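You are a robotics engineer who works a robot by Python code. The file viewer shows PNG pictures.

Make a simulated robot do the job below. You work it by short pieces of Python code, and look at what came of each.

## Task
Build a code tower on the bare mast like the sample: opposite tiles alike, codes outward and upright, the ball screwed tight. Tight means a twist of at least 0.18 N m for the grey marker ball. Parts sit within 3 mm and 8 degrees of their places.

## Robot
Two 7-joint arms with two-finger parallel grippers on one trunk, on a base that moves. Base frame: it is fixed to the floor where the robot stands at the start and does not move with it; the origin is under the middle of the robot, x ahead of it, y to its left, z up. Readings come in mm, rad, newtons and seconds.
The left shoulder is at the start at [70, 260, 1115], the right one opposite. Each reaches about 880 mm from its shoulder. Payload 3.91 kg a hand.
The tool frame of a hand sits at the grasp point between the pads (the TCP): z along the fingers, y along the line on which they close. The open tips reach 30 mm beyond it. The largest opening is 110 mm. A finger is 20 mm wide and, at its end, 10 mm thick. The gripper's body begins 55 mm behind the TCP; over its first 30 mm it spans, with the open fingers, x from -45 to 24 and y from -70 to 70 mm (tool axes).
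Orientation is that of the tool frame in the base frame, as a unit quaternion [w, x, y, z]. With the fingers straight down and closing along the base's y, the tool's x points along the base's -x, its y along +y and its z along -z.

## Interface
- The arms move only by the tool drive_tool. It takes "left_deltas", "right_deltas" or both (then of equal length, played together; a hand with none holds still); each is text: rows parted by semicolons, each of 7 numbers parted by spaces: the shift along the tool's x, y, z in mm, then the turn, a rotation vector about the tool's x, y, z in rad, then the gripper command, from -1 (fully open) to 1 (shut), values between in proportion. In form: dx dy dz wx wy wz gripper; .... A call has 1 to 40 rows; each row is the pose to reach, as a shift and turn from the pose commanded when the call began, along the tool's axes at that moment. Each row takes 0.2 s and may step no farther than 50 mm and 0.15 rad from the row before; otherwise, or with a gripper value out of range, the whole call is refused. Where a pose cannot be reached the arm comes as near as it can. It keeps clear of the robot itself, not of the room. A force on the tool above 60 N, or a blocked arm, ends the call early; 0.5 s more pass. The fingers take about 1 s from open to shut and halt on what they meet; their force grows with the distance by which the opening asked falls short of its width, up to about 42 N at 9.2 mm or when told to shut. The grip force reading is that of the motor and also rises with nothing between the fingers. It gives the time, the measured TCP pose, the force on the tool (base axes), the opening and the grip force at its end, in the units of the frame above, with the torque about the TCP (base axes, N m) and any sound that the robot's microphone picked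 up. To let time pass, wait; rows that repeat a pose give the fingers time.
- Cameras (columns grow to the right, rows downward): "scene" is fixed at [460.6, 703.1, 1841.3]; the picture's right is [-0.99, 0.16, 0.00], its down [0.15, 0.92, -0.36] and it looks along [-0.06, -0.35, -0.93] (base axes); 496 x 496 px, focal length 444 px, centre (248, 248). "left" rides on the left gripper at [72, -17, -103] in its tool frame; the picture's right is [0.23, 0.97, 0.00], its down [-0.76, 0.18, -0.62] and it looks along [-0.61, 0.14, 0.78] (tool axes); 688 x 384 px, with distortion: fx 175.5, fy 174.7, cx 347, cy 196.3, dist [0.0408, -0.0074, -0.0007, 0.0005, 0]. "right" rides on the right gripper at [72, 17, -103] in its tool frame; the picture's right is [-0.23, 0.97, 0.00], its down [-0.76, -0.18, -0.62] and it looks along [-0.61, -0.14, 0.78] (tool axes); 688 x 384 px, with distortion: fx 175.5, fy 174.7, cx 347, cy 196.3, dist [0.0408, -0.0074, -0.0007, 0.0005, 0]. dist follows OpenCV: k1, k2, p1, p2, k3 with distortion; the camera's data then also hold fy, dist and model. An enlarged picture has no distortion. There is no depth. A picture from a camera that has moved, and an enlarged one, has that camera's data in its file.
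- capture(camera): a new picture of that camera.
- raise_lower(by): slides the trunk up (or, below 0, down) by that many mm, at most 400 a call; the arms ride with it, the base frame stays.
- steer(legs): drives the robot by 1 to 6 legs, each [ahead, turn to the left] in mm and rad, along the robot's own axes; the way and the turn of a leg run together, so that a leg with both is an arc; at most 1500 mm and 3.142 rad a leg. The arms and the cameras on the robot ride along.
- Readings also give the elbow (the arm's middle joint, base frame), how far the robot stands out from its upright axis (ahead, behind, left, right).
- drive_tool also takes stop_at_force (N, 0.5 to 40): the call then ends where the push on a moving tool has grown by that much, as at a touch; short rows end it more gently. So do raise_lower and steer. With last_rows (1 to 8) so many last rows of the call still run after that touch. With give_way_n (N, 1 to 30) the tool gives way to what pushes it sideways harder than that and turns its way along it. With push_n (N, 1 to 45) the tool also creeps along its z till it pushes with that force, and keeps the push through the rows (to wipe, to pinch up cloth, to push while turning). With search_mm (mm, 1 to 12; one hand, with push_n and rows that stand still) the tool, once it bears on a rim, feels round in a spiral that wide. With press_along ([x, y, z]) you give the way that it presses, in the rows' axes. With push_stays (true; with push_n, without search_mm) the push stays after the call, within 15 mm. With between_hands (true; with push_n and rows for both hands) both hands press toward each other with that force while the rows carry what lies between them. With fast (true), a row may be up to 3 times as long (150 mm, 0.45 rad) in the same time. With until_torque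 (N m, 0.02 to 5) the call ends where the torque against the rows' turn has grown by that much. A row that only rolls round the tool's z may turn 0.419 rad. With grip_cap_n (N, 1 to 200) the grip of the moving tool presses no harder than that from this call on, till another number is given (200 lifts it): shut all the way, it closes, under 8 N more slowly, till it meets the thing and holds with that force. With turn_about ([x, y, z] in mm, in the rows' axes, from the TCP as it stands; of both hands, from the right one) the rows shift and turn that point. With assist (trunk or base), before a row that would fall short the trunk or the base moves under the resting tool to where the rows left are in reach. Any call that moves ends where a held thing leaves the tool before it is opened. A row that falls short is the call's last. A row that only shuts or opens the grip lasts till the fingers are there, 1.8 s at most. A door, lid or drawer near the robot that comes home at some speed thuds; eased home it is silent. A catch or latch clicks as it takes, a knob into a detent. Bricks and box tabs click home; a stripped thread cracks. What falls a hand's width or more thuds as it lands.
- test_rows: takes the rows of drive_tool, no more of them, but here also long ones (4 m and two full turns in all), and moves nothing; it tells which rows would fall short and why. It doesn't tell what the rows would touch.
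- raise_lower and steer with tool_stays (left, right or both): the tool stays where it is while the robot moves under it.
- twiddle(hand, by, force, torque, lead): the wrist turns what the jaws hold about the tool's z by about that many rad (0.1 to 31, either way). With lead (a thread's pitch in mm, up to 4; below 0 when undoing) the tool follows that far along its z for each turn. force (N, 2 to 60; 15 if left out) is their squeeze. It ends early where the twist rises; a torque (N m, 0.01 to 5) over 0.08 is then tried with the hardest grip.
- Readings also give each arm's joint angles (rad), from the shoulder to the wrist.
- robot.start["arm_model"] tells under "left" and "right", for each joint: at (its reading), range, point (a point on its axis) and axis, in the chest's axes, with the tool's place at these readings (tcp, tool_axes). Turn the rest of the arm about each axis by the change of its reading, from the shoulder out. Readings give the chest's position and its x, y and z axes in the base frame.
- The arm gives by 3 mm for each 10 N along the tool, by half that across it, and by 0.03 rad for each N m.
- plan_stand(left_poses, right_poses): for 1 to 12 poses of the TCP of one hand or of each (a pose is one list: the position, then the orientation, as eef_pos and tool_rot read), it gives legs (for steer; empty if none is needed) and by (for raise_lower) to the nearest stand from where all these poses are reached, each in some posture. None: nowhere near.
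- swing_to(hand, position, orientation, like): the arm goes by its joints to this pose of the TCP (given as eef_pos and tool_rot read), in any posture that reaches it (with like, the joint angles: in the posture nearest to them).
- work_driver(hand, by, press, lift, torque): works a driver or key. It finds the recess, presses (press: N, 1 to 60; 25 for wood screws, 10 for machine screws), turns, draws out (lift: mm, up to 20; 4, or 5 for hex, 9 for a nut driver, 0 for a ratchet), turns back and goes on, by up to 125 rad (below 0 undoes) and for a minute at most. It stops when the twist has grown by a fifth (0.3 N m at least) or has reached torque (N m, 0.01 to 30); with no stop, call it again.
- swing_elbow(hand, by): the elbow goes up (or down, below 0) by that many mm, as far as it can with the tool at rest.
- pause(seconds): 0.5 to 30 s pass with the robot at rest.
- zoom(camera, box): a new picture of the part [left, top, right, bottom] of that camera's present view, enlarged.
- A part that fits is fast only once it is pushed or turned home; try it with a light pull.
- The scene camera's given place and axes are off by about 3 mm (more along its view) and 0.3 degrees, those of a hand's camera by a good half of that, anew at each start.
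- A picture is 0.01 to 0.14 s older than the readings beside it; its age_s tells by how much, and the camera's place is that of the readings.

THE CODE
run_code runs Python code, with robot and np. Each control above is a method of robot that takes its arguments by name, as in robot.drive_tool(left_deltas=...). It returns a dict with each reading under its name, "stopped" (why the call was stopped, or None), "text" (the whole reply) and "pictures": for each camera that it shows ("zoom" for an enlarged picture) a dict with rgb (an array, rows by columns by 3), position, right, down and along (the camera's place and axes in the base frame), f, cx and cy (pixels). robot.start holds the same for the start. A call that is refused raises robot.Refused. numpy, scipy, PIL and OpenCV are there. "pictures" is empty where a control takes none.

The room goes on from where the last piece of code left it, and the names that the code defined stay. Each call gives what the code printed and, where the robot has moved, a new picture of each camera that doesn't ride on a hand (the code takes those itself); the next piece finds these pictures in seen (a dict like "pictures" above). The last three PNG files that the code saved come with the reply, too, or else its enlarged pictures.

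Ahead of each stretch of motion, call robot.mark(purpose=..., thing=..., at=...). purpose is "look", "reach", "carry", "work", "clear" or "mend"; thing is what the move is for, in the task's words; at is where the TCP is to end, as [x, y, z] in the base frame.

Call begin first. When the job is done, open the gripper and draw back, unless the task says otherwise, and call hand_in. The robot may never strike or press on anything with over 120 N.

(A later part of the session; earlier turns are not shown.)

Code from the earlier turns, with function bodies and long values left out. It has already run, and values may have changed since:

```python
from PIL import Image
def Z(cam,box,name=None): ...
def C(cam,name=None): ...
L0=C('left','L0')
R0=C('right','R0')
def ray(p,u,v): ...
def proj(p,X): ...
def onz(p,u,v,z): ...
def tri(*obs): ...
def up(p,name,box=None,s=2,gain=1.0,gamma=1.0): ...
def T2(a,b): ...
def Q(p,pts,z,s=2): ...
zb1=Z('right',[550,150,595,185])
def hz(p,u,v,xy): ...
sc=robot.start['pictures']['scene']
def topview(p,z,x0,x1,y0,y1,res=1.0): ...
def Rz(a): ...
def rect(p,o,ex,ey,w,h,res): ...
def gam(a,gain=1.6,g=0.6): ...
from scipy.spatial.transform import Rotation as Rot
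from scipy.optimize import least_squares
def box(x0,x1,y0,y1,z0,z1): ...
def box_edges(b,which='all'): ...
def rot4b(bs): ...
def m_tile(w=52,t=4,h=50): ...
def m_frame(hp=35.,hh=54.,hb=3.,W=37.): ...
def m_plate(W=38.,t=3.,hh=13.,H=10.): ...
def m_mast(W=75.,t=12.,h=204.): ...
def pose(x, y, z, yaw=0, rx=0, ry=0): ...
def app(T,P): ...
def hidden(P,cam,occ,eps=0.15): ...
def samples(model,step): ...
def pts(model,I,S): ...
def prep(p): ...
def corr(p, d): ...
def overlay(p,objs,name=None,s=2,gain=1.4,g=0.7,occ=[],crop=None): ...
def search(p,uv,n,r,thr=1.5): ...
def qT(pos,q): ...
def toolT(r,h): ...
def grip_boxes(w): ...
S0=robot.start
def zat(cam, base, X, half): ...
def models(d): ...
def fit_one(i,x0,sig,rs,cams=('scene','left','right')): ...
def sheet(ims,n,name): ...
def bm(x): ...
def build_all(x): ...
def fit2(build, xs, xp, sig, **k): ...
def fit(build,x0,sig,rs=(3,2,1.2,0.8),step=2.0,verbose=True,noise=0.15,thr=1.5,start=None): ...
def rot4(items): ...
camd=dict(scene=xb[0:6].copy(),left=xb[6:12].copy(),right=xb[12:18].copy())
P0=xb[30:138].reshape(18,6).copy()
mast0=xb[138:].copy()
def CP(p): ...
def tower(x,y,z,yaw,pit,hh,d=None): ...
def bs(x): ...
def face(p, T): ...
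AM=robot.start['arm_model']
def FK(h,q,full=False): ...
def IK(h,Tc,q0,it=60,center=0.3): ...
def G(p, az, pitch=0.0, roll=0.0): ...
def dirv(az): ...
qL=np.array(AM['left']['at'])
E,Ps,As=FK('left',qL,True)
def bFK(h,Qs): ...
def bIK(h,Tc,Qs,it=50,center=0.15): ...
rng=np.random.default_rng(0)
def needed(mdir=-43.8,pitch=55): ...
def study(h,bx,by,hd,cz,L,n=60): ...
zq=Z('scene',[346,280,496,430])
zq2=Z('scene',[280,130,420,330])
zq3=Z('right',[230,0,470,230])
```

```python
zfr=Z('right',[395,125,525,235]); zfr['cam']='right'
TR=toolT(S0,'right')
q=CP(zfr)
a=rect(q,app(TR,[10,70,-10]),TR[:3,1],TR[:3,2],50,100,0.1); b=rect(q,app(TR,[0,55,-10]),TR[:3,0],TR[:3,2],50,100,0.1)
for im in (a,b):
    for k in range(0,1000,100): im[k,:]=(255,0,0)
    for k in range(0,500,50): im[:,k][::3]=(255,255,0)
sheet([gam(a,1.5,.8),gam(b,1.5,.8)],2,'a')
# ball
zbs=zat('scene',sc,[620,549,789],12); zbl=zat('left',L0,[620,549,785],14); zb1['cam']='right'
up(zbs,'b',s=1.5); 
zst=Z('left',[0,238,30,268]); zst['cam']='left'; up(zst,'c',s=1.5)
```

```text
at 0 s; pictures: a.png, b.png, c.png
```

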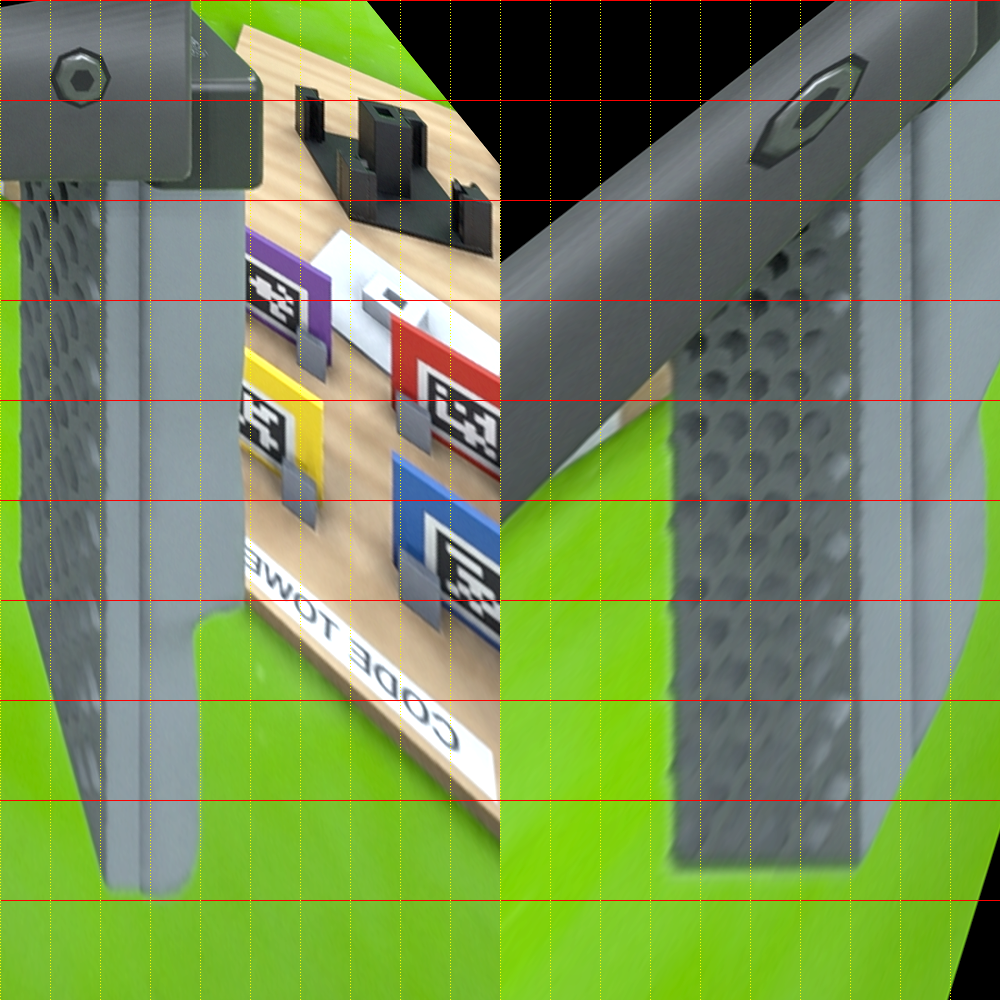

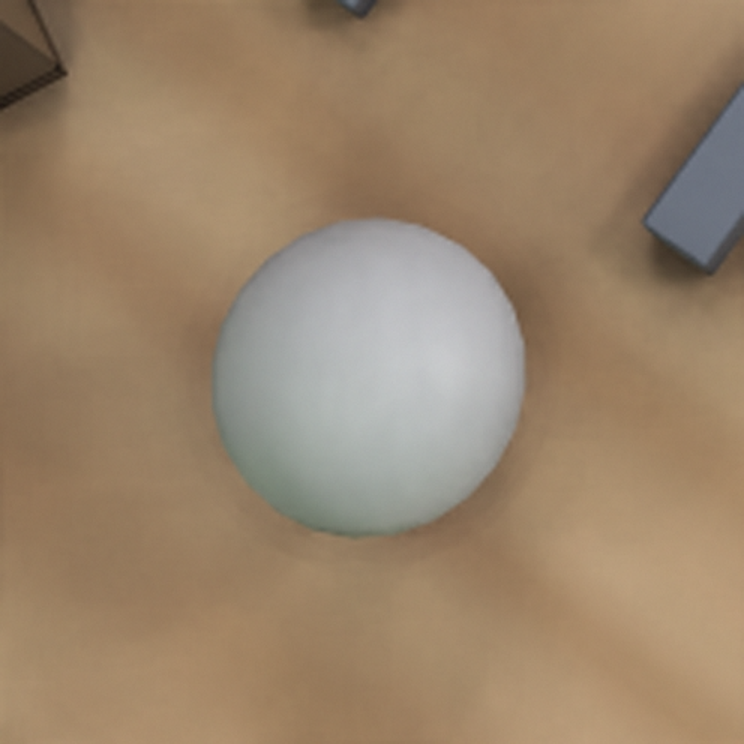

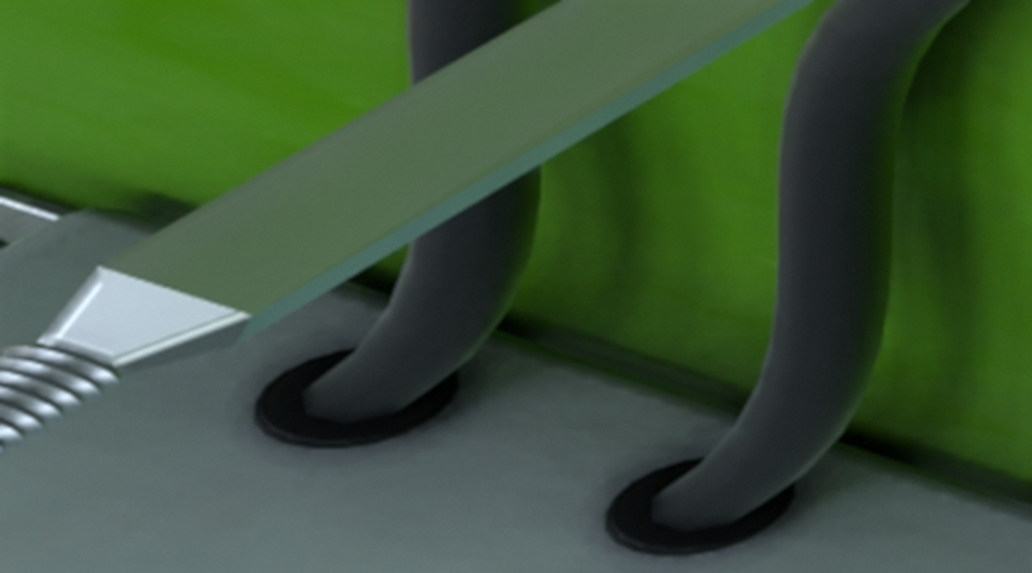

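```python
ballc,_=tri((CP(zbs),369/1.5,377/1.5),(CP(zb1),577/1.6,320/1.6)); print(ballc,_, 'dia',315/1.5/zbs['f']*((ballc-zbs['position'])@zbs['along']))
def camT(p):
    M=np.stack([p['right'],p['down'],p['along']],1); U_,_,Vt=np.linalg.svd(M); T=np.eye(4); T[:3,:3]=U_@Vt; T[:3,3]=p['position']; return T
print(np.linalg.inv(toolT(S0,'left'))@camT(L0)); print(np.linalg.inv(toolT(S0,'right'))@camT(R0))
def study(h,bx,by,hd,cz,L,n=80,zmin=950):
    C_=pose(bx,by,cz,hd); Ci=np.linalg.inv(C_); rg=np.array(AM[h]['range'])
    Qs=rng.uniform(rg[:,0],rg[:,1],(n*len(L),7)); Ts=np.repeat(np.array([Ci@T for _,T in L]),n,0)
    Qs,err,mg,Ps=bIK(h,Ts,Qs,center=0.08)
    for i,(nm,T) in enumerate(L):
        s=slice(i*n,(i+1)*n); q,e,m,el=Qs[s],err[s],mg[s].min(1),app(C_,Ps[s,3]); ok=np.where((e<2)&(el[:,2]>zmin)&((q[:,2]<0.8) if h=='left' else True))[0]
        if not len(ok): print('%-14s none %.0f'%(nm,e.min())); continue
        shown=[]
        for j in ok[np.argsort(-m[ok])]:
            if all(np.abs(q[j]-q[k])[:6].max()>1.2 for k in shown) and len(shown)<2:
                shown.append(j); print('%-14s'%(nm if len(shown)==1 else ''),q[j].round(2),'m %.2f'%m[j],el[j].round())
L=[]
for i in (0,5): L.append(('tile%d'%i,G([*P0[i,:2],830],135.8)))
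for i in (12,13): L.append(('slot%d'%i,G(np.r_[P0[i,:2],835]+31*dirv(P0[i,3]),P0[i,3]+90)))
for i in (12,13,14):
    for d in (0,-90): L.append(('frame%d %d'%(i,P0[i,3]+d),G(np.r_[P0[i,:2],799]-41*dirv(P0[i,3]+d),P0[i,3]+d,45)))
for i in (15,16,17):
    for d in (0,-90): L.append(('plate%d %d'%(i,P0[i,3]+d),G(np.r_[P0[i,:2],797]-15*dirv(P0[i,3]+d),P0[i,3]+d,55)))
for z in (803,1040): L.append(('mast%d'%z,G(np.r_[mast0[:2],z]-41*dirv(-43.8),-43.8,45)))
for z in (855,1030): L.append(('mastp%d'%z,G(np.r_[mast0[:2],z]-15*dirv(-43.8),-43.8,55)))
L.append(('ball',G([702,2,1025],90)))
study('left',160,0,0,1115,L)
```

```text
[619.2 548.5 792.5] [0.1, 0.1] dia 30.35153030196283
[[   0.226   -0.762   -0.607   74.2  ]
 [   0.974    0.178    0.14   -16.3  ]
 [   0.001   -0.623    0.782 -103.2  ]
 [   0.       0.       0.       1.   ]]
[[  -0.23    -0.76    -0.607   73.165]
 [   0.973   -0.18    -0.144   17.346]
 [   0.      -0.624    0.781 -104.   ]
 [   0.       0.       0.       1.   ]]
tile0          [-0.27  2.29 -1.24  2.43  0.01 -0.18  1.01] m 0.08 [ 300.  565. 1330.]
               [ 0.98  2.1  -1.47  2.45 -1.09 -0.12  1.14] m 0.06 [  96.  603. 1208.]
tile5          [ 1.82  0.75 -2.02  2.29 -1.24 -0.05  2.29] m 0.22 [ 520.  497. 1174.]
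               [-1.09  2.53  0.72  2.29 -0.9  -0.04  2.29] m 0.03 [ 526.  460. 1243.]
slot12         [ 1.83  0.84 -2.18  1.28 -1.22  0.28  0.77] m 0.24 [ 498.  524. 1167.]
               [-1.08  2.49  0.31  1.4  -0.68  0.52  1.08] m 0.07 [ 514.  482. 1234.]
slot13         [ 1.75  0.88 -2.22  0.77 -1.28  0.44  0.77] m 0.19 [ 490.  535. 1142.]
               [-1.12  2.49 -0.2   1.12 -0.11  0.8   1.67] m 0.03 [ 510.  494. 1218.]
frame12 19     [ 0.34  1.15 -0.44  2.11 -1.06 -0.98 -0.95] m 0.40 [312. 601. 969.]
               [ 1.24  1.31 -1.66  2.13 -0.7  -0.93 -0.81] m 0.39 [ 348.  618. 1072.]
frame12 -70    [ 1.59  1.18 -2.1   1.18 -0.66  0.89 -2.52] m 0.47 [ 399.  600. 1102.]
frame13 48     [ 1.58  1.23 -1.99  1.88 -1.06 -0.9  -0.15] m 0.40 [ 382.  607. 1103.]
               [ 0.64  1.19 -0.71  1.85 -1.35 -1.06 -0.38] m 0.12 [ 345.  604. 1001.]
frame13 -41    [ 1.18  1.41 -1.57  1.15 -0.63  0.7  -2.3 ] m 0.71 [ 314.  629. 1081.]
               [-1.14  1.88  0.14  1.21  0.27  0.75 -1.69] m 0.02 [ 351.  619. 1137.]
frame14 26     [-0.75  2.1  -0.8   2.11  0.72 -0.67 -1.04] m 0.40 [ 364.  597. 1227.]
               [ 1.55  1.88 -2.12  2.12 -0.29 -0.64 -1.31] m 0.39 [ 139.  628. 1100.]
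frame14 -63    [-0.93  1.75 -0.05  1.08 -0.03  1.2  -2.31] m 0.22 [ 302.  632. 1130.]
               [ 1.36  1.29 -1.97  0.62 -1.34  1.21  2.89] m 0.11 [ 357.  616. 1076.]
plate15 62     none 1
plate15 -27    [-0.48  1.23  0.11  2.14 -0.41 -0.22 -1.98] m 0.37 [200. 618. 992.]
               [ 0.36  1.54 -1.09  2.14  0.05 -0.21 -1.91] m 0.37 [ 257.  637. 1084.]
plate16 51     [ 0.05  1.44 -0.82  2.4  -0.07 -1.62 -0.98] m 0.12 [ 255.  632. 1044.]
               [ 1.15  1.46 -2.04  2.4   0.06 -1.62 -0.93] m 0.12 [ 288.  633. 1074.]
plate16 -38    [-0.42  1.85 -0.94  1.83  0.72  0.4  -1.87] m 0.68 [ 280.  630. 1182.]
               [ 0.96  1.79 -1.84  1.86  0.11  0.46 -2.07] m 0.66 [ 181.  636. 1139.]
plate17 54     [-0.64  1.91 -0.91  2.16  0.84 -1.1  -1.03] m 0.35 [ 306.  625. 1185.]
               [ 0.74  1.8  -1.87  2.17  0.5  -1.06 -1.22] m 0.34 [ 186.  635. 1150.]
plate17 -35    [ 0.62  1.71 -1.96  1.25  0.86  0.87 -1.62] m 0.60 [ 205.  639. 1129.]
               [ 1.64  1.91 -2.21  1.33 -0.42  0.94 -2.41] m 0.36 [ 131.  626. 1090.]
mast803        [ 1.09  0.48 -1.35  2.03 -0.93 -0.81 -1.28] m 0.48 [543. 408. 958.]
mast1040       [ 1.92  0.44 -1.54  2.17 -1.11 -0.3  -0.58] m 0.34 [ 564.  393. 1236.]
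mastp855       [ 1.15  0.5  -1.4   2.07 -0.7  -0.84 -1.39] m 0.44 [549. 416. 980.]
mastp1030      [ 1.69  0.45 -1.38  2.17 -1.12 -0.55 -0.73] m 0.35 [ 581.  396. 1164.]
ball           [ 2.2  -0.1  -2.07  1.36 -1.15  0.73  1.46] m 0.31 [ 541.  196. 1324.]
at 0 s; pictures: none, as the robot has not moved
```

```python
MOUNT={h:np.linalg.inv(toolT(S0,h))@camT(p) for h,p in (('left',L0),('right',R0))}
def fakecam(h,T):
    Cc=T@MOUNT[h]; return dict(position=Cc[:3,3],right=Cc[:3,0],down=Cc[:3,1],along=Cc[:3,2],f=175.5,fy=174.7,cx=347,cy=196.3,dist=L0['dist'])
def vis(h,T,P,w=110):
    c=fakecam(h,T); uv=proj(c,P); ok=(uv[:,0]>10)&(uv[:,0]<678)&(uv[:,1]>10)&(uv[:,1]<374)&(((P-c['position'])@c['along'])>20)
    return ok&~hidden(P,c['position'],[(T,grip_boxes(w)+[box(-45,30,-55,55,-160,-85)])])
TP=np.array([app(pose(702,2,z,46.2),[a,b,0]) for z in (770,850,930,1000,1050) for a in (-37,37) for b in (-37,37)])
for p in ([470,-260,1113],[520,-280,1113],[560,-280,1113]):
    print(p,[(az,int(vis('right',G(p,az),TP).sum())) for az in range(120,271,15)])
# path helpers: a pose is (x,y,z,az,pitch,roll) + opening; overlapping smooth sub-moves
def PT(s):
    T=G(s[:3],s[3],s[4]); Rr=Rot.from_rotvec(dirv(s[3])*np.radians(s[5])).as_matrix(); T[:3,:3]=Rr@T[:3,:3]; return T
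def TS(T,ref):
    sol=least_squares(lambda a:Rot.from_matrix(PT(np.r_[0,0,0,a])[:3,:3].T@T[:3,:3]).as_rotvec(),np.array(ref[3:6],float)); return np.r_[T[:3,3],sol.x]
def prof(t,ramp=0.35):
    t=np.clip(t,0,1); g=np.linspace(0,1,401); v=np.minimum(1,np.minimum(g,1-g)/ramp); v=0.5-0.5*np.cos(np.pi*v)
    c=np.r_[0,np.cumsum((v[1:]+v[:-1])/2)]; return np.interp(t,g,c/c[-1])
def path(s0,subs):
    # subs: (t0,dur,delta[7]); time in rows
    n=int(np.ceil(max(s[0]+s[1] for s in subs)-1e-6)); t=np.arange(1,n+1); S=np.tile(np.array(s0,float),(n,1))
    for s in subs:
        t0,d,dl=s[:3]; S+=prof((t-t0)/d,min(0.5,3.0/d) if len(s)<4 else s[3])[:,None]*np.array(dl,float)
    return S
def D(x=0,y=0,z=0,az=0,pitch=0,roll=0,w=0): return np.array([x,y,z,az,pitch,roll,w],float)
def dur(dist,ang=0,v=42,om=0.135,mn=4):
    return max(mn,dist/v+3,np.radians(abs(ang))/om+3)
def gcmd(w): return float(np.clip(1-2*w/110.,-1,1))
def rows(T0,S):
    Ti=np.linalg.inv(T0); out=[]; prev=np.eye(4); mx=[0,0]
    for s in S:
        d=Ti@PT(s); st=np.linalg.inv(prev)@d; prev=d
        mx=[max(mx[0],np.linalg.norm(st[:3,3])),max(mx[1],np.linalg.norm(Rot.from_matrix(st[:3,:3]).as_rotvec()))]
        out.append('%.3f %.3f %.3f %.5f %.5f %.5f %.4f'%(*d[:3,3],*Rot.from_matrix(d[:3,:3]).as_rotvec(),gcmd(s[6])))
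    rows.mx=mx; return '; '.join(out)
def show(r,h='left'):
    print('t',r['time'],'stop',r['stopped'],'pos',r[h+'_eef_pos'],'F',r[h+'_contact_force'],'M',r[h+'_wrist_torque'],'w',r[h+'_grip_width'],'gf',r[h+'_finger_force'])
    print('   q',r[h+'_joint angles'],'elbow',r[h+'_elbow'],'chest',r['chest position'],[ (k,r[k]) for k in r if 'sound' in k])
print(robot.plan_stand(left_poses=[list(np.round(T[:3,3],1))+list(np.roll(Rot.from_matrix(T[:3,:3]).as_quat(),1).round(4)) for n,T in L if n in ('tile0','tile5','slot12','slot13','frame12 19','frame13 -41','frame14 26','plate15 -27','plate17 -35','mast803','mast1040','ball')])['text'])
```

```text
[470, -260, 1113] [(120, 4), (135, 10), (150, 16), (165, 17), (180, 5), (195, 3), (210, 5), (225, 2), (240, 3), (255, 5), (270, 3)]
[520, -280, 1113] [(120, 1), (135, 7), (150, 14), (165, 18), (180, 12), (195, 0), (210, 3), (225, 6), (240, 4), (255, 5), (270, 7)]
[560, -280, 1113] [(120, 0), (135, 2), (150, 10), (165, 17), (180, 17), (195, 5), (210, 3), (225, 6), (240, 6), (255, 6), (270, 7)]
legs: [[225.0, 0.0]]
by: 0.0
at 0 s; pictures: scene
```

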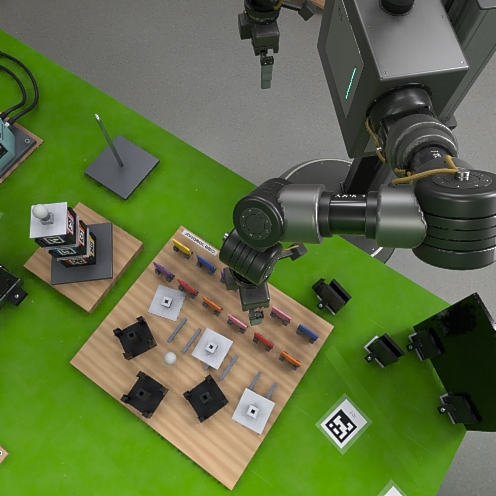

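```python
def pl(T): return [float(v) for v in np.round(T[:3,3],1)]+[float(v) for v in np.roll(Rot.from_matrix(T[:3,:3]).as_quat(),1).round(4)]
for n,T in L:
    r=robot.plan_stand(left_poses=[pl(T)]); print(n,r.get('legs'),r.get('by'))
study('left',190,0,0,1115,[l for l in L if l[0] in ('tile0','tile5','slot12','slot13','frame12 19','frame13 -41','frame14 26','plate15 -27','plate17 -35','plate17 54','plate16 -38','mast803','mast1040','mastp1030','ball')])
```

```text
tile0 [] 0.0
tile5 [] 0.0
slot12 [[0.0, 0.464], [167.7, 0.0], [0.0, -0.464]] 0.0
slot13 [[0.0, 0.785], [212.1, 0.0], [0.0, -0.785]] 0.0
frame12 19 [] 0.0
frame12 -70 [[0.0, 0.464], [167.7, 0.0], [0.0, -0.464]] 0.0
frame13 48 [] -100.0
frame13 -41 [[0.0, 0.464], [167.7, 0.0], [0.0, -0.464]] 0.0
frame14 26 [] 0.0
frame14 -63 [[0.0, 1.107], [167.7, 0.0], [0.0, -1.107]] 0.0
plate15 62 [] 0.0
plate15 -27 [] 0.0
plate16 51 [] 0.0
plate16 -38 [] 0.0
plate17 54 [] 0.0
plate17 -35 [[0.0, 0.785], [106.1, 0.0], [0.0, -0.785]] 0.0
mast803 [] 0.0
mast1040 [] 0.0
mastp855 [] 0.0
mastp1030 [] 0.0
ball [[0.0, -0.464], [167.7, 0.0], [0.0, 0.464]] 0.0
tile0          [-0.17  2.27 -1.39  2.45  0.03 -0.19  0.91] m 0.07 [ 303.  570. 1330.]
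               [ 1.04  2.18 -1.56  2.47 -1.06 -0.14  1.05] m 0.05 [  94.  587. 1213.]
tile5          [ 1.88  0.74 -2.13  2.4  -1.17 -0.09  2.38] m 0.11 [ 549.  494. 1190.]
               [-1.08  2.53  0.69  2.4  -0.89 -0.11  2.37] m 0.03 [ 555.  461. 1246.]
slot12         [ 1.84  0.93 -2.13  1.43 -1.26  0.21  0.82] m 0.21 [ 503.  547. 1165.]
               [-1.03  2.41  0.34  1.53 -0.73  0.43  1.07] m 0.12 [ 523.  504. 1240.]
slot13         [ 1.8   1.01 -2.16  0.99 -1.3   0.32  0.84] m 0.17 [ 482.  566. 1148.]
               [-1.03  2.4  -0.08  1.24 -0.37  0.7   1.48] m 0.12 [ 513.  518. 1231.]
frame12 19     [ 0.14  1.12 -0.21  2.2  -1.15 -1.01 -0.94] m 0.31 [314. 598. 951.]
               [ 1.03  1.38 -1.45  2.21 -0.7  -0.97 -0.84] m 0.30 [ 350.  625. 1065.]
frame13 -41    [ 1.35  1.5  -1.82  1.27 -0.52  0.7  -2.23] m 0.75 [ 315.  635. 1095.]
               [ 0.4   1.42 -0.59  1.2  -0.89  0.6  -2.47] m 0.53 [ 312.  632. 1057.]
frame14 26     [-0.71  2.06 -0.92  2.15  0.84 -0.66 -1.16] m 0.36 [ 376.  605. 1222.]
               [ 1.57  1.98 -2.15  2.16 -0.26 -0.62 -1.38] m 0.35 [ 135.  618. 1098.]
plate15 -27    [-0.61  1.09  0.34  2.2  -0.56 -0.22 -2.03] m 0.31 [189. 600. 962.]
               [ 0.18  1.6  -1.04  2.2   0.19 -0.21 -1.96] m 0.31 [ 278.  639. 1103.]
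plate16 -38    [-0.4   1.87 -1.08  1.86  0.81  0.41 -1.91] m 0.65 [ 306.  630. 1187.]
               [ 0.9   1.84 -1.87  1.89  0.18  0.48 -2.1 ] m 0.62 [ 199.  633. 1152.]
plate17 54     [-0.55  1.84 -1.09  2.19  1.1  -1.05 -1.27] m 0.33 [ 310.  632. 1170.]
               [ 0.68  1.81 -1.98  2.2   0.76 -1.02 -1.37] m 0.32 [ 212.  635. 1155.]
plate17 -35    [ 0.75  1.74 -2.16  1.26  0.93  0.88 -1.62] m 0.41 [ 222.  637. 1131.]
               [ 1.73  1.98 -2.18  1.31 -0.67  0.94 -2.59] m 0.39 [ 139.  618. 1077.]
mast803        [ 1.2   0.48 -1.54  2.14 -0.87 -0.87 -1.14] m 0.38 [586. 409. 989.]
mast1040       [ 1.97  0.43 -1.56  2.28 -1.12 -0.33 -0.45] m 0.24 [ 589.  388. 1254.]
mastp1030      [ 1.78  0.43 -1.46  2.28 -1.12 -0.58 -0.56] m 0.24 [ 608.  390. 1192.]
ball           [ 2.28 -0.07 -2.1   1.54 -1.    0.72  1.63] m 0.33 [ 556.  206. 1346.]
at 0 s; pictures: scene
```

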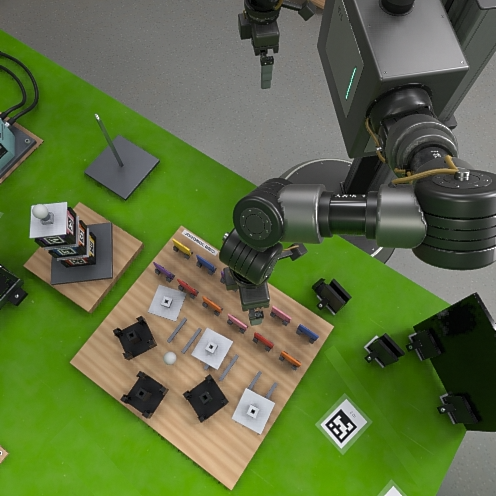

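```python
robot.mark(purpose='reach',thing='the first red tile (stand where the kit and the mast are in reach)',at=[600,477,1037])
r=robot.steer(legs=[[180,0]]); print(r['text'])
L1=C('left','a'); L1['cam']='left'
print(np.linalg.inv(toolT(r,'left'))@camT(L1))
```

```text
time: 1.9
left_eef_pos: [600.5, 478.7, 1037.9]
left_tool_rot: [-0.001, -0.001, 1.0, 0.0]
left_contact_force: [0.3, 0.4, 0.2]
left_wrist_torque: [0.03, -0.03, 0.0]
left_grip_width: 109.7
left_finger_force: 0.1
left_joint angles: [-0.305, 2.354, 0.22, 1.967, -1.072, 0.6, 2.339]
left_elbow: [362.2, 525.5, 1364.3]
right_eef_pos: [500.4, 1.1, 1112.9]
right_tool_rot: [0.0, -0.001, 1.0, 0.0]
right_contact_force: [0.6, 0.7, 0.2]
right_wrist_torque: [0.0, 0.04, -0.02]
right_grip_width: 110.2
right_finger_force: 0.0
right_joint angles: [2.278, 0.042, -1.347, 2.026, -1.422, 0.733, -2.588]
right_elbow: [533.9, -246.4, 1366.8]
trunk travel left (down, up): [-625.0, 315.0]
robot x, y, heading: [178.4, 2.0, 0.003]
stands out: [475.0, 284.0, 606.0, 323.0]
chest position: [183.9, 0.9, 1114.6]
chest axes: [[1.0, 0.0019, -0.0014], [-0.0019, 1.0, -0.0003], [0.0014, 0.0003, 1.0]]
[[   0.227   -0.761   -0.608   71.739]
 [   0.974    0.178    0.141  -18.057]
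 [   0.001   -0.624    0.782 -101.457]
 [   0.       0.       0.       1.   ]]
at 2 s; pictures: scene, a.png
```

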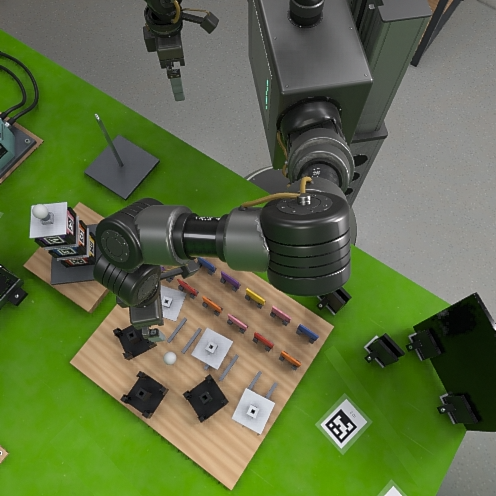

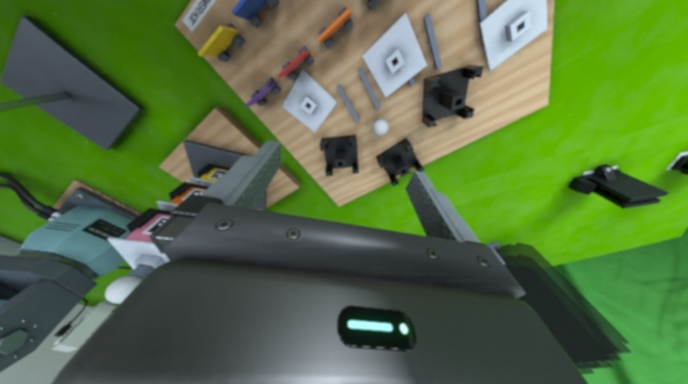

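```python
dims=np.array([52,4,50,36,55,4,37,37,3,15,11.])
ZB=764.95
def drop_bottom(m,zv=1.0):
    m=dict(m); E=[]
    for e in m['edges']:
        e=e.copy(); e[e[:,2]<0.01,2]=zv; E.append(e)
    m['edges']=E; return m
MT=m_tile(52,4,50); MF=m_frame(36,55,4.2,37); MP=m_plate(37,3,14.8,11); MM=m_mast(75,10.3,205.3)
MTb,MFb,MPb=drop_bottom(MT),drop_bottom(MF),drop_bottom(MP)
W={}
for i in range(18):
    T=pose(*P0[i])@pose(0,0,-1.0); W[i]=[T,MTb if i<12 else MFb if i<15 else MPb]
W['mast']=[pose(*mast0[:4]),MM]
def body_occ(T,w): return [(T,grip_boxes(w)+[box(-45,30,-55,55,-160,-85)])]
def shots(cam,base,keys,half=None):
    out=[]
    for k in keys:
        T,m=W[k]; B=np.array(m['boxes']); lo,hi=B[:,0].min(0),B[:,1].max(0)
        Pc=app(T,np.array([[a,b,c] for a in (lo[0],hi[0]) for b in (lo[1],hi[1]) for c in (lo[2],hi[2])]))
        p=zbox(cam,base,Pc)
        if p is not None: p['key']=k; out.append(p)
    return out
def zbox(cam,base,Pc,pad=5):
    if ((Pc-base['position'])@base['along']).min()<10: return None
    uv=proj(base,Pc); H,Wd=base['rgb'].shape[:2]
    b=[max(0,uv[:,0].min()-pad),max(0,uv[:,1].min()-pad),min(Wd,uv[:,0].max()+pad),min(H,uv[:,1].max()+pad)]
    if b[2]-b[0]<12 or b[3]-b[1]<12: return None
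    p=Z(cam,[int(round(t)) for t in b]); p['cam']=cam; prep(p); return p
def locate(cam,base,keys,occ,sig=(2,2,2,.3,.3,.3),rs=(4,2.5,1.5,0.8)):
    vs=shots(cam,base,keys); ks=list(W.keys())
    for v in vs: v['only']=[ks.index(v['key'])]
    x=fit(lambda x:([corr(v,x) for v in vs],[tuple(W[k]) for k in ks],occ),camd[cam],sig,rs=rs,step=3)
    print('  per view',[round(float(np.median(np.abs(e))),2) for e in fit.e]); return x,vs
x,vsL1=locate('left',L1,[5,10,11,12,13,14,15,16,17,'mast'],body_occ(toolT(r,'left'),110)); print(x,camd['left'])
print('mount via TCP',(np.linalg.inv(toolT(r,'left'))@camT(corr(L1,x)))[:3,3],(np.linalg.inv(toolT(S0,'left'))@camT(corr(L0,camd['left'])))[:3,3])
print('cam',camT(corr(L1,x))[:3,3]-camT(corr(L0,camd['left']))[:3,3],'given',L1['position']-L0['position'])
Image.fromarray(np.zeros((8,8,3),np.uint8)).save('a.png')
```

```text
n 2037 med|e| 0.17 inl 0.81
  per view [0.15, 0.09, 0.17, 0.14, 0.14, 0.16, 0.15, 0.19, 0.15, 0.63]
[ 0.868 -0.66   3.481  0.056  0.053  0.161] [-0.451 -0.326  3.158  0.012  0.129  0.152]
mount via TCP [ 70.324 -16.837 -98.324] [  72.431  -16.353 -100.526]
cam [182.138   1.276  -1.061] given [182.5   0.   -0.6]
at 2 s; pictures: a.png
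```

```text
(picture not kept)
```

```python
R1=C('right'); R1['cam']='right'; print('right cam moved',R1['position']-R0['position'],R1['right']-R0['right'],R1['along']-R0['along'],L1['right']-L0['right'],L1['along']-L0['along'])
def withT(p,T):
    q=dict(p); q['position']=T[:3,3]; q['right'],q['down'],q['along']=T[:3,:3].T; return q
def nominal(h):
    s=-1 if h=='left' else 1
    M=np.array([[-0.2275*s,0.9738,0.0],[-0.7612,-0.1778*s,-0.6236],[-0.6073,-0.1419*s,0.7817]]).T
    U_,_,Vt=np.linalg.svd(M); T=np.eye(4); T[:3,:3]=U_@Vt; T[:3,3]=[72,17*s,-103]; return T
def dT(d): 
    T=np.eye(4); T[:3,:3]=Rot.from_rotvec(np.radians(d[3:6])).as_matrix(); T[:3,3]=d[:3]; return T
def m_fingers(w,hw=10.,tip=30.):
    E=[];B=[]
    for s in (1,-1):
        y=s*w/2
        E+=[[(hw,y,-38),(hw,y,tip)],[(-hw,y,-22),(-hw,y,tip)],[(-hw,y,tip),(hw,y,tip)],[(hw,y,tip),(hw,y+s*7,tip)]]
        B.append(box(-hw,hw,min(y,y+s*9),max(y,y+s*9),-55,tip))
    return dict(boxes=B,edges=[np.array(e,float) for e in E])
fa=Z('left',[195,130,295,215]); fb=Z('left',[395,160,495,250])
for p in (fa,fb): prep(p)
def bf(x): return [withT(p,nominal('left')@dT(x)) for p in (fa,fb)],[(np.eye(4),m_fingers(*x[6:9]))],[]
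x=fit(bf,[0,0,2,0,0.1,0.15,109.8,10,30],[2,2,2,.1,.1,.1,.3,.5,.01],rs=(2,1.2,.8,.5),step=1.0,thr=0.8); print(x,fit.sd,(nominal('left')@dT(x))[:3,3])
vs,ob,_=bf(x); sheet([overlay(v,ob,None,s=1.4) for v in vs],2,'a'); xfing=x
```

```text
right cam moved [182.3   1.2   0.3] [-0.002  0.    -0.001] [-0.002  0.001 -0.002] [-0.003 -0.001  0.001] [-0.001  0.002 -0.   ]
n 253 med|e| 0.05 inl 0.89
[ -0.574   1.862   1.839  -0.003   0.065   0.086 109.805   9.341  30.   ] [0.2   0.241 0.433 0.073 0.074 0.063 0.294 0.043 0.01 ] [  69.335  -16.967 -102.723]
at 2 s; pictures: a.png
```

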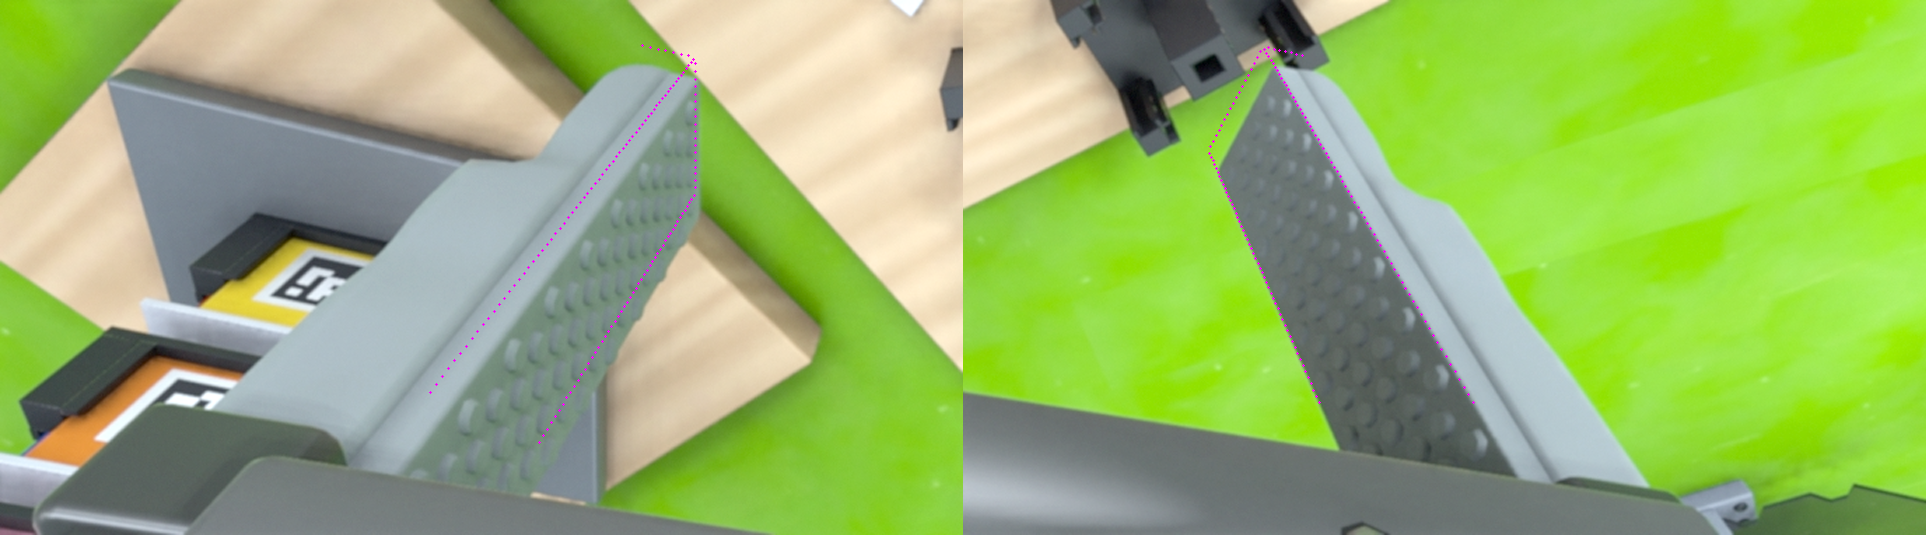

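```python
obs=[(fa,697,79,1,-1),(fa,700,222,-1,-1),(fb,314,67,1,1),(fb,254,175,-1,1)]
def rr(x):
    T=nominal('left')@dT(x[:6]); o=[proj(withT(p,T),[a*x[6],b*54.9,30])[0]-np.array([u,v])/1.4 for p,u,v,a,b in obs]
    return np.r_[np.concatenate(o)/1.5,(x[3:6]-[0.03,0.1,0.15])/0.05,(x[6]-9.5)/0.5]
s=least_squares(rr,np.r_[np.zeros(6),9.5]); print(s.x,s.fun,(nominal('left')@dT(s.x))[:3,3])
x=fit(bf,[*s.x[:3],0.03,0.1,0.15,109.8,s.x[6],30],[2,2,2,.05,.05,.05,.1,.5,.01],rs=(.6,.4),step=1.0,thr=0.8); print(x,fit.sd,(nominal('left')@dT(x))[:3,3])
vs,ob,_=bf(x); sheet([overlay(v,ob,None,s=1.4) for v in vs],2,'a'); xfing=x
```

```text
[-1.796 -1.767  3.645  0.029  0.099  0.153  9.807] [ 0.668  0.104 -0.742 -0.201 -0.242 -0.053  0.278  0.161 -0.02  -0.026  0.054  0.615] [ 70.723 -18.546 -99.048]
n 291 med|e| 0.02 inl 1.00
[ -1.647  -1.209   3.085   0.026   0.064   0.109 109.799   9.533  30.   ] [0.117 0.134 0.174 0.043 0.043 0.036 0.1   0.033 0.01 ] [ 70.672 -18.381 -99.834]
at 2 s; pictures: a.png
```

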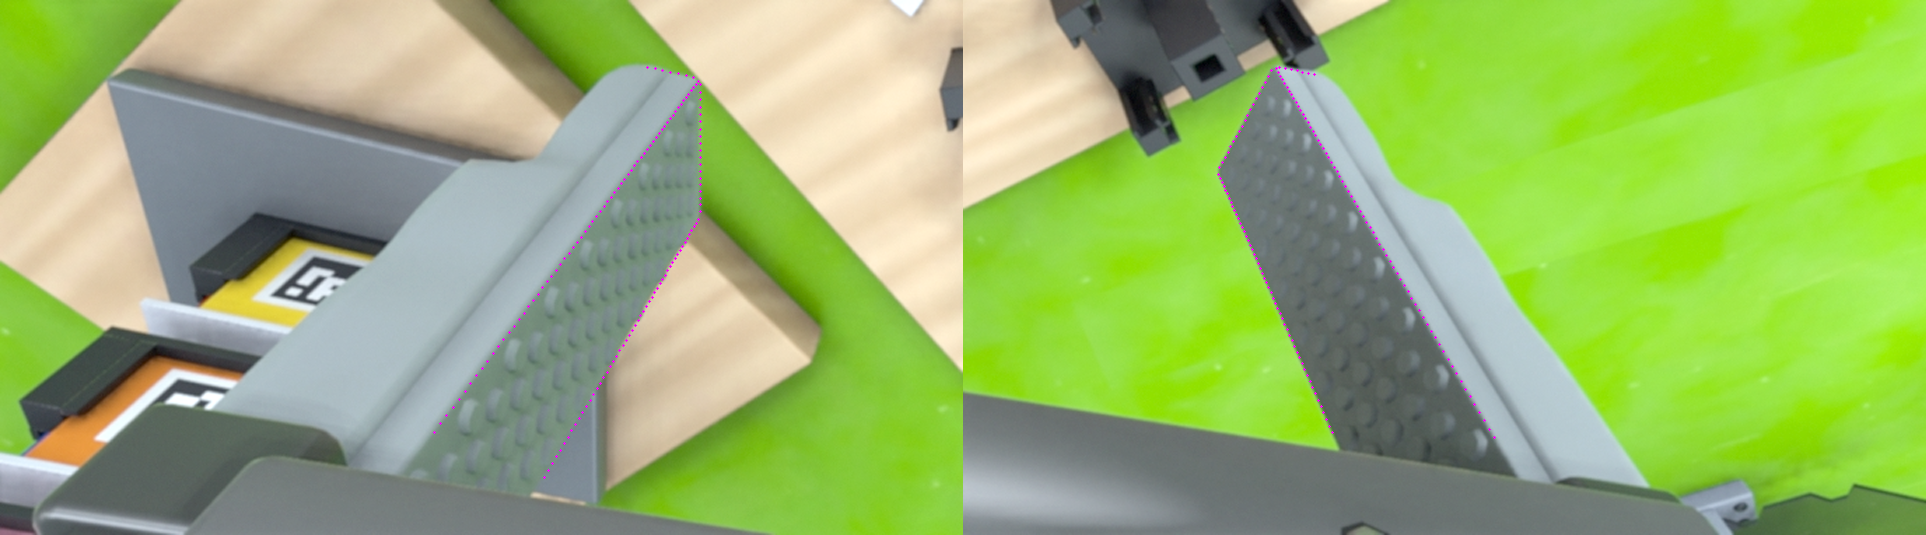

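```python
ML=nominal('left')@dT(xfing[:6]); MR=nominal('right')@dT(camd['right'])
Tv=camT(corr(L1,[0.868,-0.66,3.481,0.056,0.053,0.161]))@np.linalg.inv(ML)
def errs(T,s):
    d=Rot.from_matrix(T[:3,:3]@PT(s)[:3,:3].T).as_rotvec(); return np.r_[T[:3,3]-s[:3],np.degrees(d)]
print(errs(Tv,np.array([600.3,477.3,1038,180,0,0])))
sL=np.array([*Tv[:3,3],180,0,0,110.]); sR=np.array([498.5,1.1,1113.5,180,0,0,110.])
def tile_grasp(i,az): 
    T=W[i][0]; p=app(T,[0,0,50+14]); return np.array([*p,az,0,0,20.])
g=tile_grasp(10,135.85); hov=g+D(z=30)
d=hov-sL; SLp=path(sL,[(0,10,D(d[0],d[1],0,d[3],w=d[6])),(0,11,D(z=d[2]))])
SRp=path(sR,[(0,11,D(45,-280,0,-10))])
ld=rows(PT(sL),SLp); print(rows.mx); rd=rows(PT(sR),SRp); print(rows.mx)
print(robot.test_rows(left_deltas=ld,right_deltas=rd)['text'])
# the ways that follow
def T_(seq,s0=None):
    s0=sL if s0 is None else s0; return robot.test_rows(left_deltas=rows(PT(s0),seq))['text']
def slot_state(fi,nrm,az,z):
    c=W[fi][0][:3,3]; return np.array([*(c[:2]+31*dirv(nrm)[:2]),z,az,0,0,0])
print(T_([hov,g,g+D(z=70),slot_state(14,116.7,26.7,900),slot_state(14,116.7,26.7,833),slot_state(14,116.7,26.7,870),tile_grasp(7,-44.2)+D(z=30),tile_grasp(7,-44.2),tile_grasp(7,-44.2)+D(z=70),slot_state(14,296.7,26.7,900),slot_state(14,296.7,26.7,833),tile_grasp(5,-44.2)+D(z=30),tile_grasp(5,-44.2),tile_grasp(5,-44.2)+D(z=70),slot_state(14,26.7,116.7,900),slot_state(14,26.7,116.7,833),slot_state(13,48.8,138.8,900),slot_state(13,48.8,138.8,833),tile_grasp(0,135.8),tile_grasp(0,135.8)+D(z=70)]))
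```

```text
[ 0.53   2.823 -1.642 -0.019  0.135  0.043]
[np.float64(26.515773764556084), np.float64(0.11008040925078562)]
[np.float64(35.449126711760286), np.float64(0.021816615299464995)]
right hand would fall short: row 10, 11 (row 10: joint 1, 3, 7 at its end (1 is at the shoulder); short by 10.0 mm and 0.0 rad; the last pose is in reach with the trunk moved by 50.0 mm; with assist the robot looks for a place from which the rows are in reach)
left hand would fall short: row 7, 8, 9, 10, 12, 13, 14, 15 (row 7: joint 7 at its end (1 is at the shoulder); short by 51.0 mm and 1.344 rad; another posture of the arm reaches the last pose; with assist the robot looks for a place from which the rows are in reach)
at 2 s; pictures: scene
```

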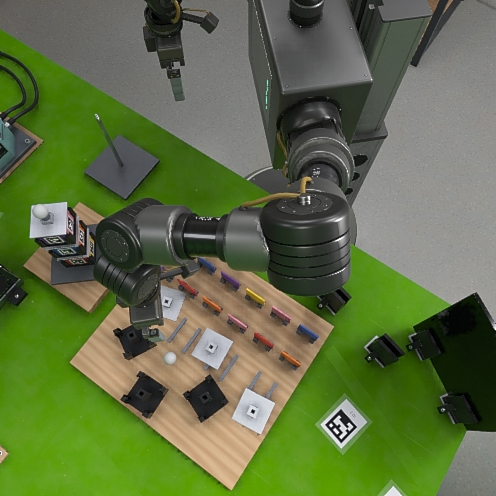

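```python
def rows(T0,S):
    Ti=np.linalg.inv(T0); out=[]; prev=np.eye(4); mx=[0,0]; pv=np.zeros(3)
    for s in S:
        d=Ti@PT(s); st=np.linalg.inv(prev)@d; prev=d
        mx=[max(mx[0],np.linalg.norm(st[:3,3])),max(mx[1],np.linalg.norm(Rot.from_matrix(st[:3,:3]).as_rotvec()))]
        v=Rot.from_matrix(d[:3,:3]).as_rotvec(); a=np.linalg.norm(v)
        if a>1e-6:
            alt=v/a*(a-2*np.pi)
            if np.linalg.norm(alt-pv)<np.linalg.norm(v-pv): v=alt
        pv=v; out.append('%.3f %.3f %.3f %.5f %.5f %.5f %.4f'%(*d[:3,3],*v,gcmd(s[6])))
    rows.mx=[round(float(m),3) for m in mx]; return '; '.join(out)
seq=[hov,g,g+D(z=70),slot_state(14,116.7,26.7,900),slot_state(14,116.7,26.7,833),slot_state(14,116.7,26.7,870),tile_grasp(7,-44.2)+D(z=30),tile_grasp(7,-44.2),tile_grasp(7,-44.2)+D(z=70),slot_state(14,296.7,26.7,900),slot_state(14,296.7,26.7,833),tile_grasp(5,-44.2)+D(z=30),tile_grasp(5,-44.2),tile_grasp(5,-44.2)+D(z=70),slot_state(14,26.7,116.7,900),slot_state(14,26.7,116.7,833),slot_state(13,48.8,138.8,900),slot_state(13,48.8,138.8,833),tile_grasp(0,135.8),tile_grasp(0,135.8)+D(z=70)]
print(T_(seq))
for dd in [D(45,-240,0,-15),D(60,-270,-20,-15),D(70,-280,0,-15),D(20,-230,0,-20)]:
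    print(dd[:4],int(vis('right',PT(sR+dd),TP).sum()),robot.test_rows(right_deltas=rows(PT(sR),path(sR,[(0,11,dd)])))['text'])
```

```text
every row is in reach
[  45. -240.    0.  -15.] 19 every row is in reach
[  60. -270.  -20.  -15.] 17 every row is in reach
[  70. -280.    0.  -15.] 17 every row is in reach
[  20. -230.    0.  -20.] 19 every row is in reach
at 2 s; pictures: scene
```

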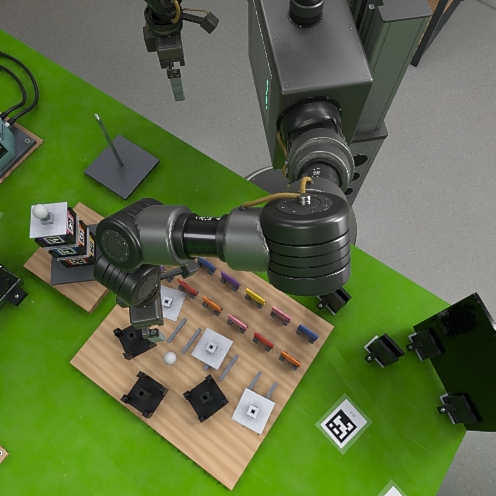

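```python
dR=D(45,-240,0,-15); SRp=path(sR,[(0,11,dR)])
robot.mark(purpose='reach',thing='red tile',at=[float(v) for v in hov[:3]])
r=robot.drive_tool(left_deltas=rows(PT(sL),SLp),right_deltas=rows(PT(sR),SRp)); sL=SLp[-1].copy(); sR=SRp[-1].copy()
show(r); show(r,'right'); print(sL)
def look(r,name=None):
    b=C('left',name); b['cam']='left'; return b
def toolfit(base,T0,keys,w,sig=(2,2,2,.4,.4,.4),rs=(3,2,1.2,0.7),extra=[]):
    b=withT(base,T0@ML); vs=shots('left',b,keys); ks=list(W.keys())
    for v in vs: v['only']=[ks.index(v['key'])]
    def bd(x):
        T=T0.copy(); T[:3,3]+=x[:3]; T[:3,:3]=Rot.from_rotvec(np.radians(x[3:6])).as_matrix()@T0[:3,:3]
        return [withT(v,T@ML) for v in vs],[tuple(W[k]) for k in ks],body_occ(T,w)+[(T@A,B) for A,B in extra]
    x=fit(bd,np.zeros(6),sig,rs=rs,step=2); print('  per view',[(vs[m[0]]['key'],round(float(np.median(np.abs(e))),2)) for m,e in zip(fit.M,fit.e)]); toolfit.bd=bd
    return x
b=look(r,'a'); Tg=camT(corr(b,camd['left']))@np.linalg.inv(ML); print('given cam ->',errs(Tg,sL),'reading',errs(toolT(r,'left'),sL))
x=toolfit(b,PT(sL),[4,5,9,10,11,15,16],20); print(x,fit.sd)
vs,ob,oc=toolfit.bd(x); overlay([v for v in vs if v['key']==10][0],ob,'b',s=1.5,occ=oc);
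```

```text
t 4.8 stop None pos [559.4, 384.3, 860.4] F [-0.5, -0.6, 0.4] M [-0.02, 0.0, -0.06] w 20.3 gf 0.2
   q [-0.775, 2.354, 0.335, 2.321, -0.791, 0.033, 2.002] elbow [463.4, 520.9, 1290.7] chest [181.7, -1.0, 1115.5] []
t 4.8 stop None pos [543.8, -241.2, 1113.1] F [-0.1, -0.6, 0.2] M [-0.03, 0.0, 0.03] w 110.2 gf 0.0
   q [2.594, 0.653, -1.909, 2.278, -1.281, 0.808, -2.845] elbow [428.1, -465.2, 1382.0] chest [181.7, -1.0, 1115.5] []
[560.047 386.936 858.923 135.85    0.      0.     20.   ]
given cam -> [-0.388 -2.092  2.417  0.223  0.186  0.224] reading [-0.647 -2.636  1.477  0.235  0.276  0.207]
n 974 med|e| 0.12 inl 0.89
  per view [(4, 0.12), (5, 0.09), (9, 0.05), (10, 0.11), (11, 0.24), (15, 0.13), (16, 0.13)]
[-1.982 -0.285  1.392  0.266  0.284  0.155] [0.063 0.057 0.058 0.032 0.042 0.012]
at 5 s; pictures: scene, a.png, b.png
```

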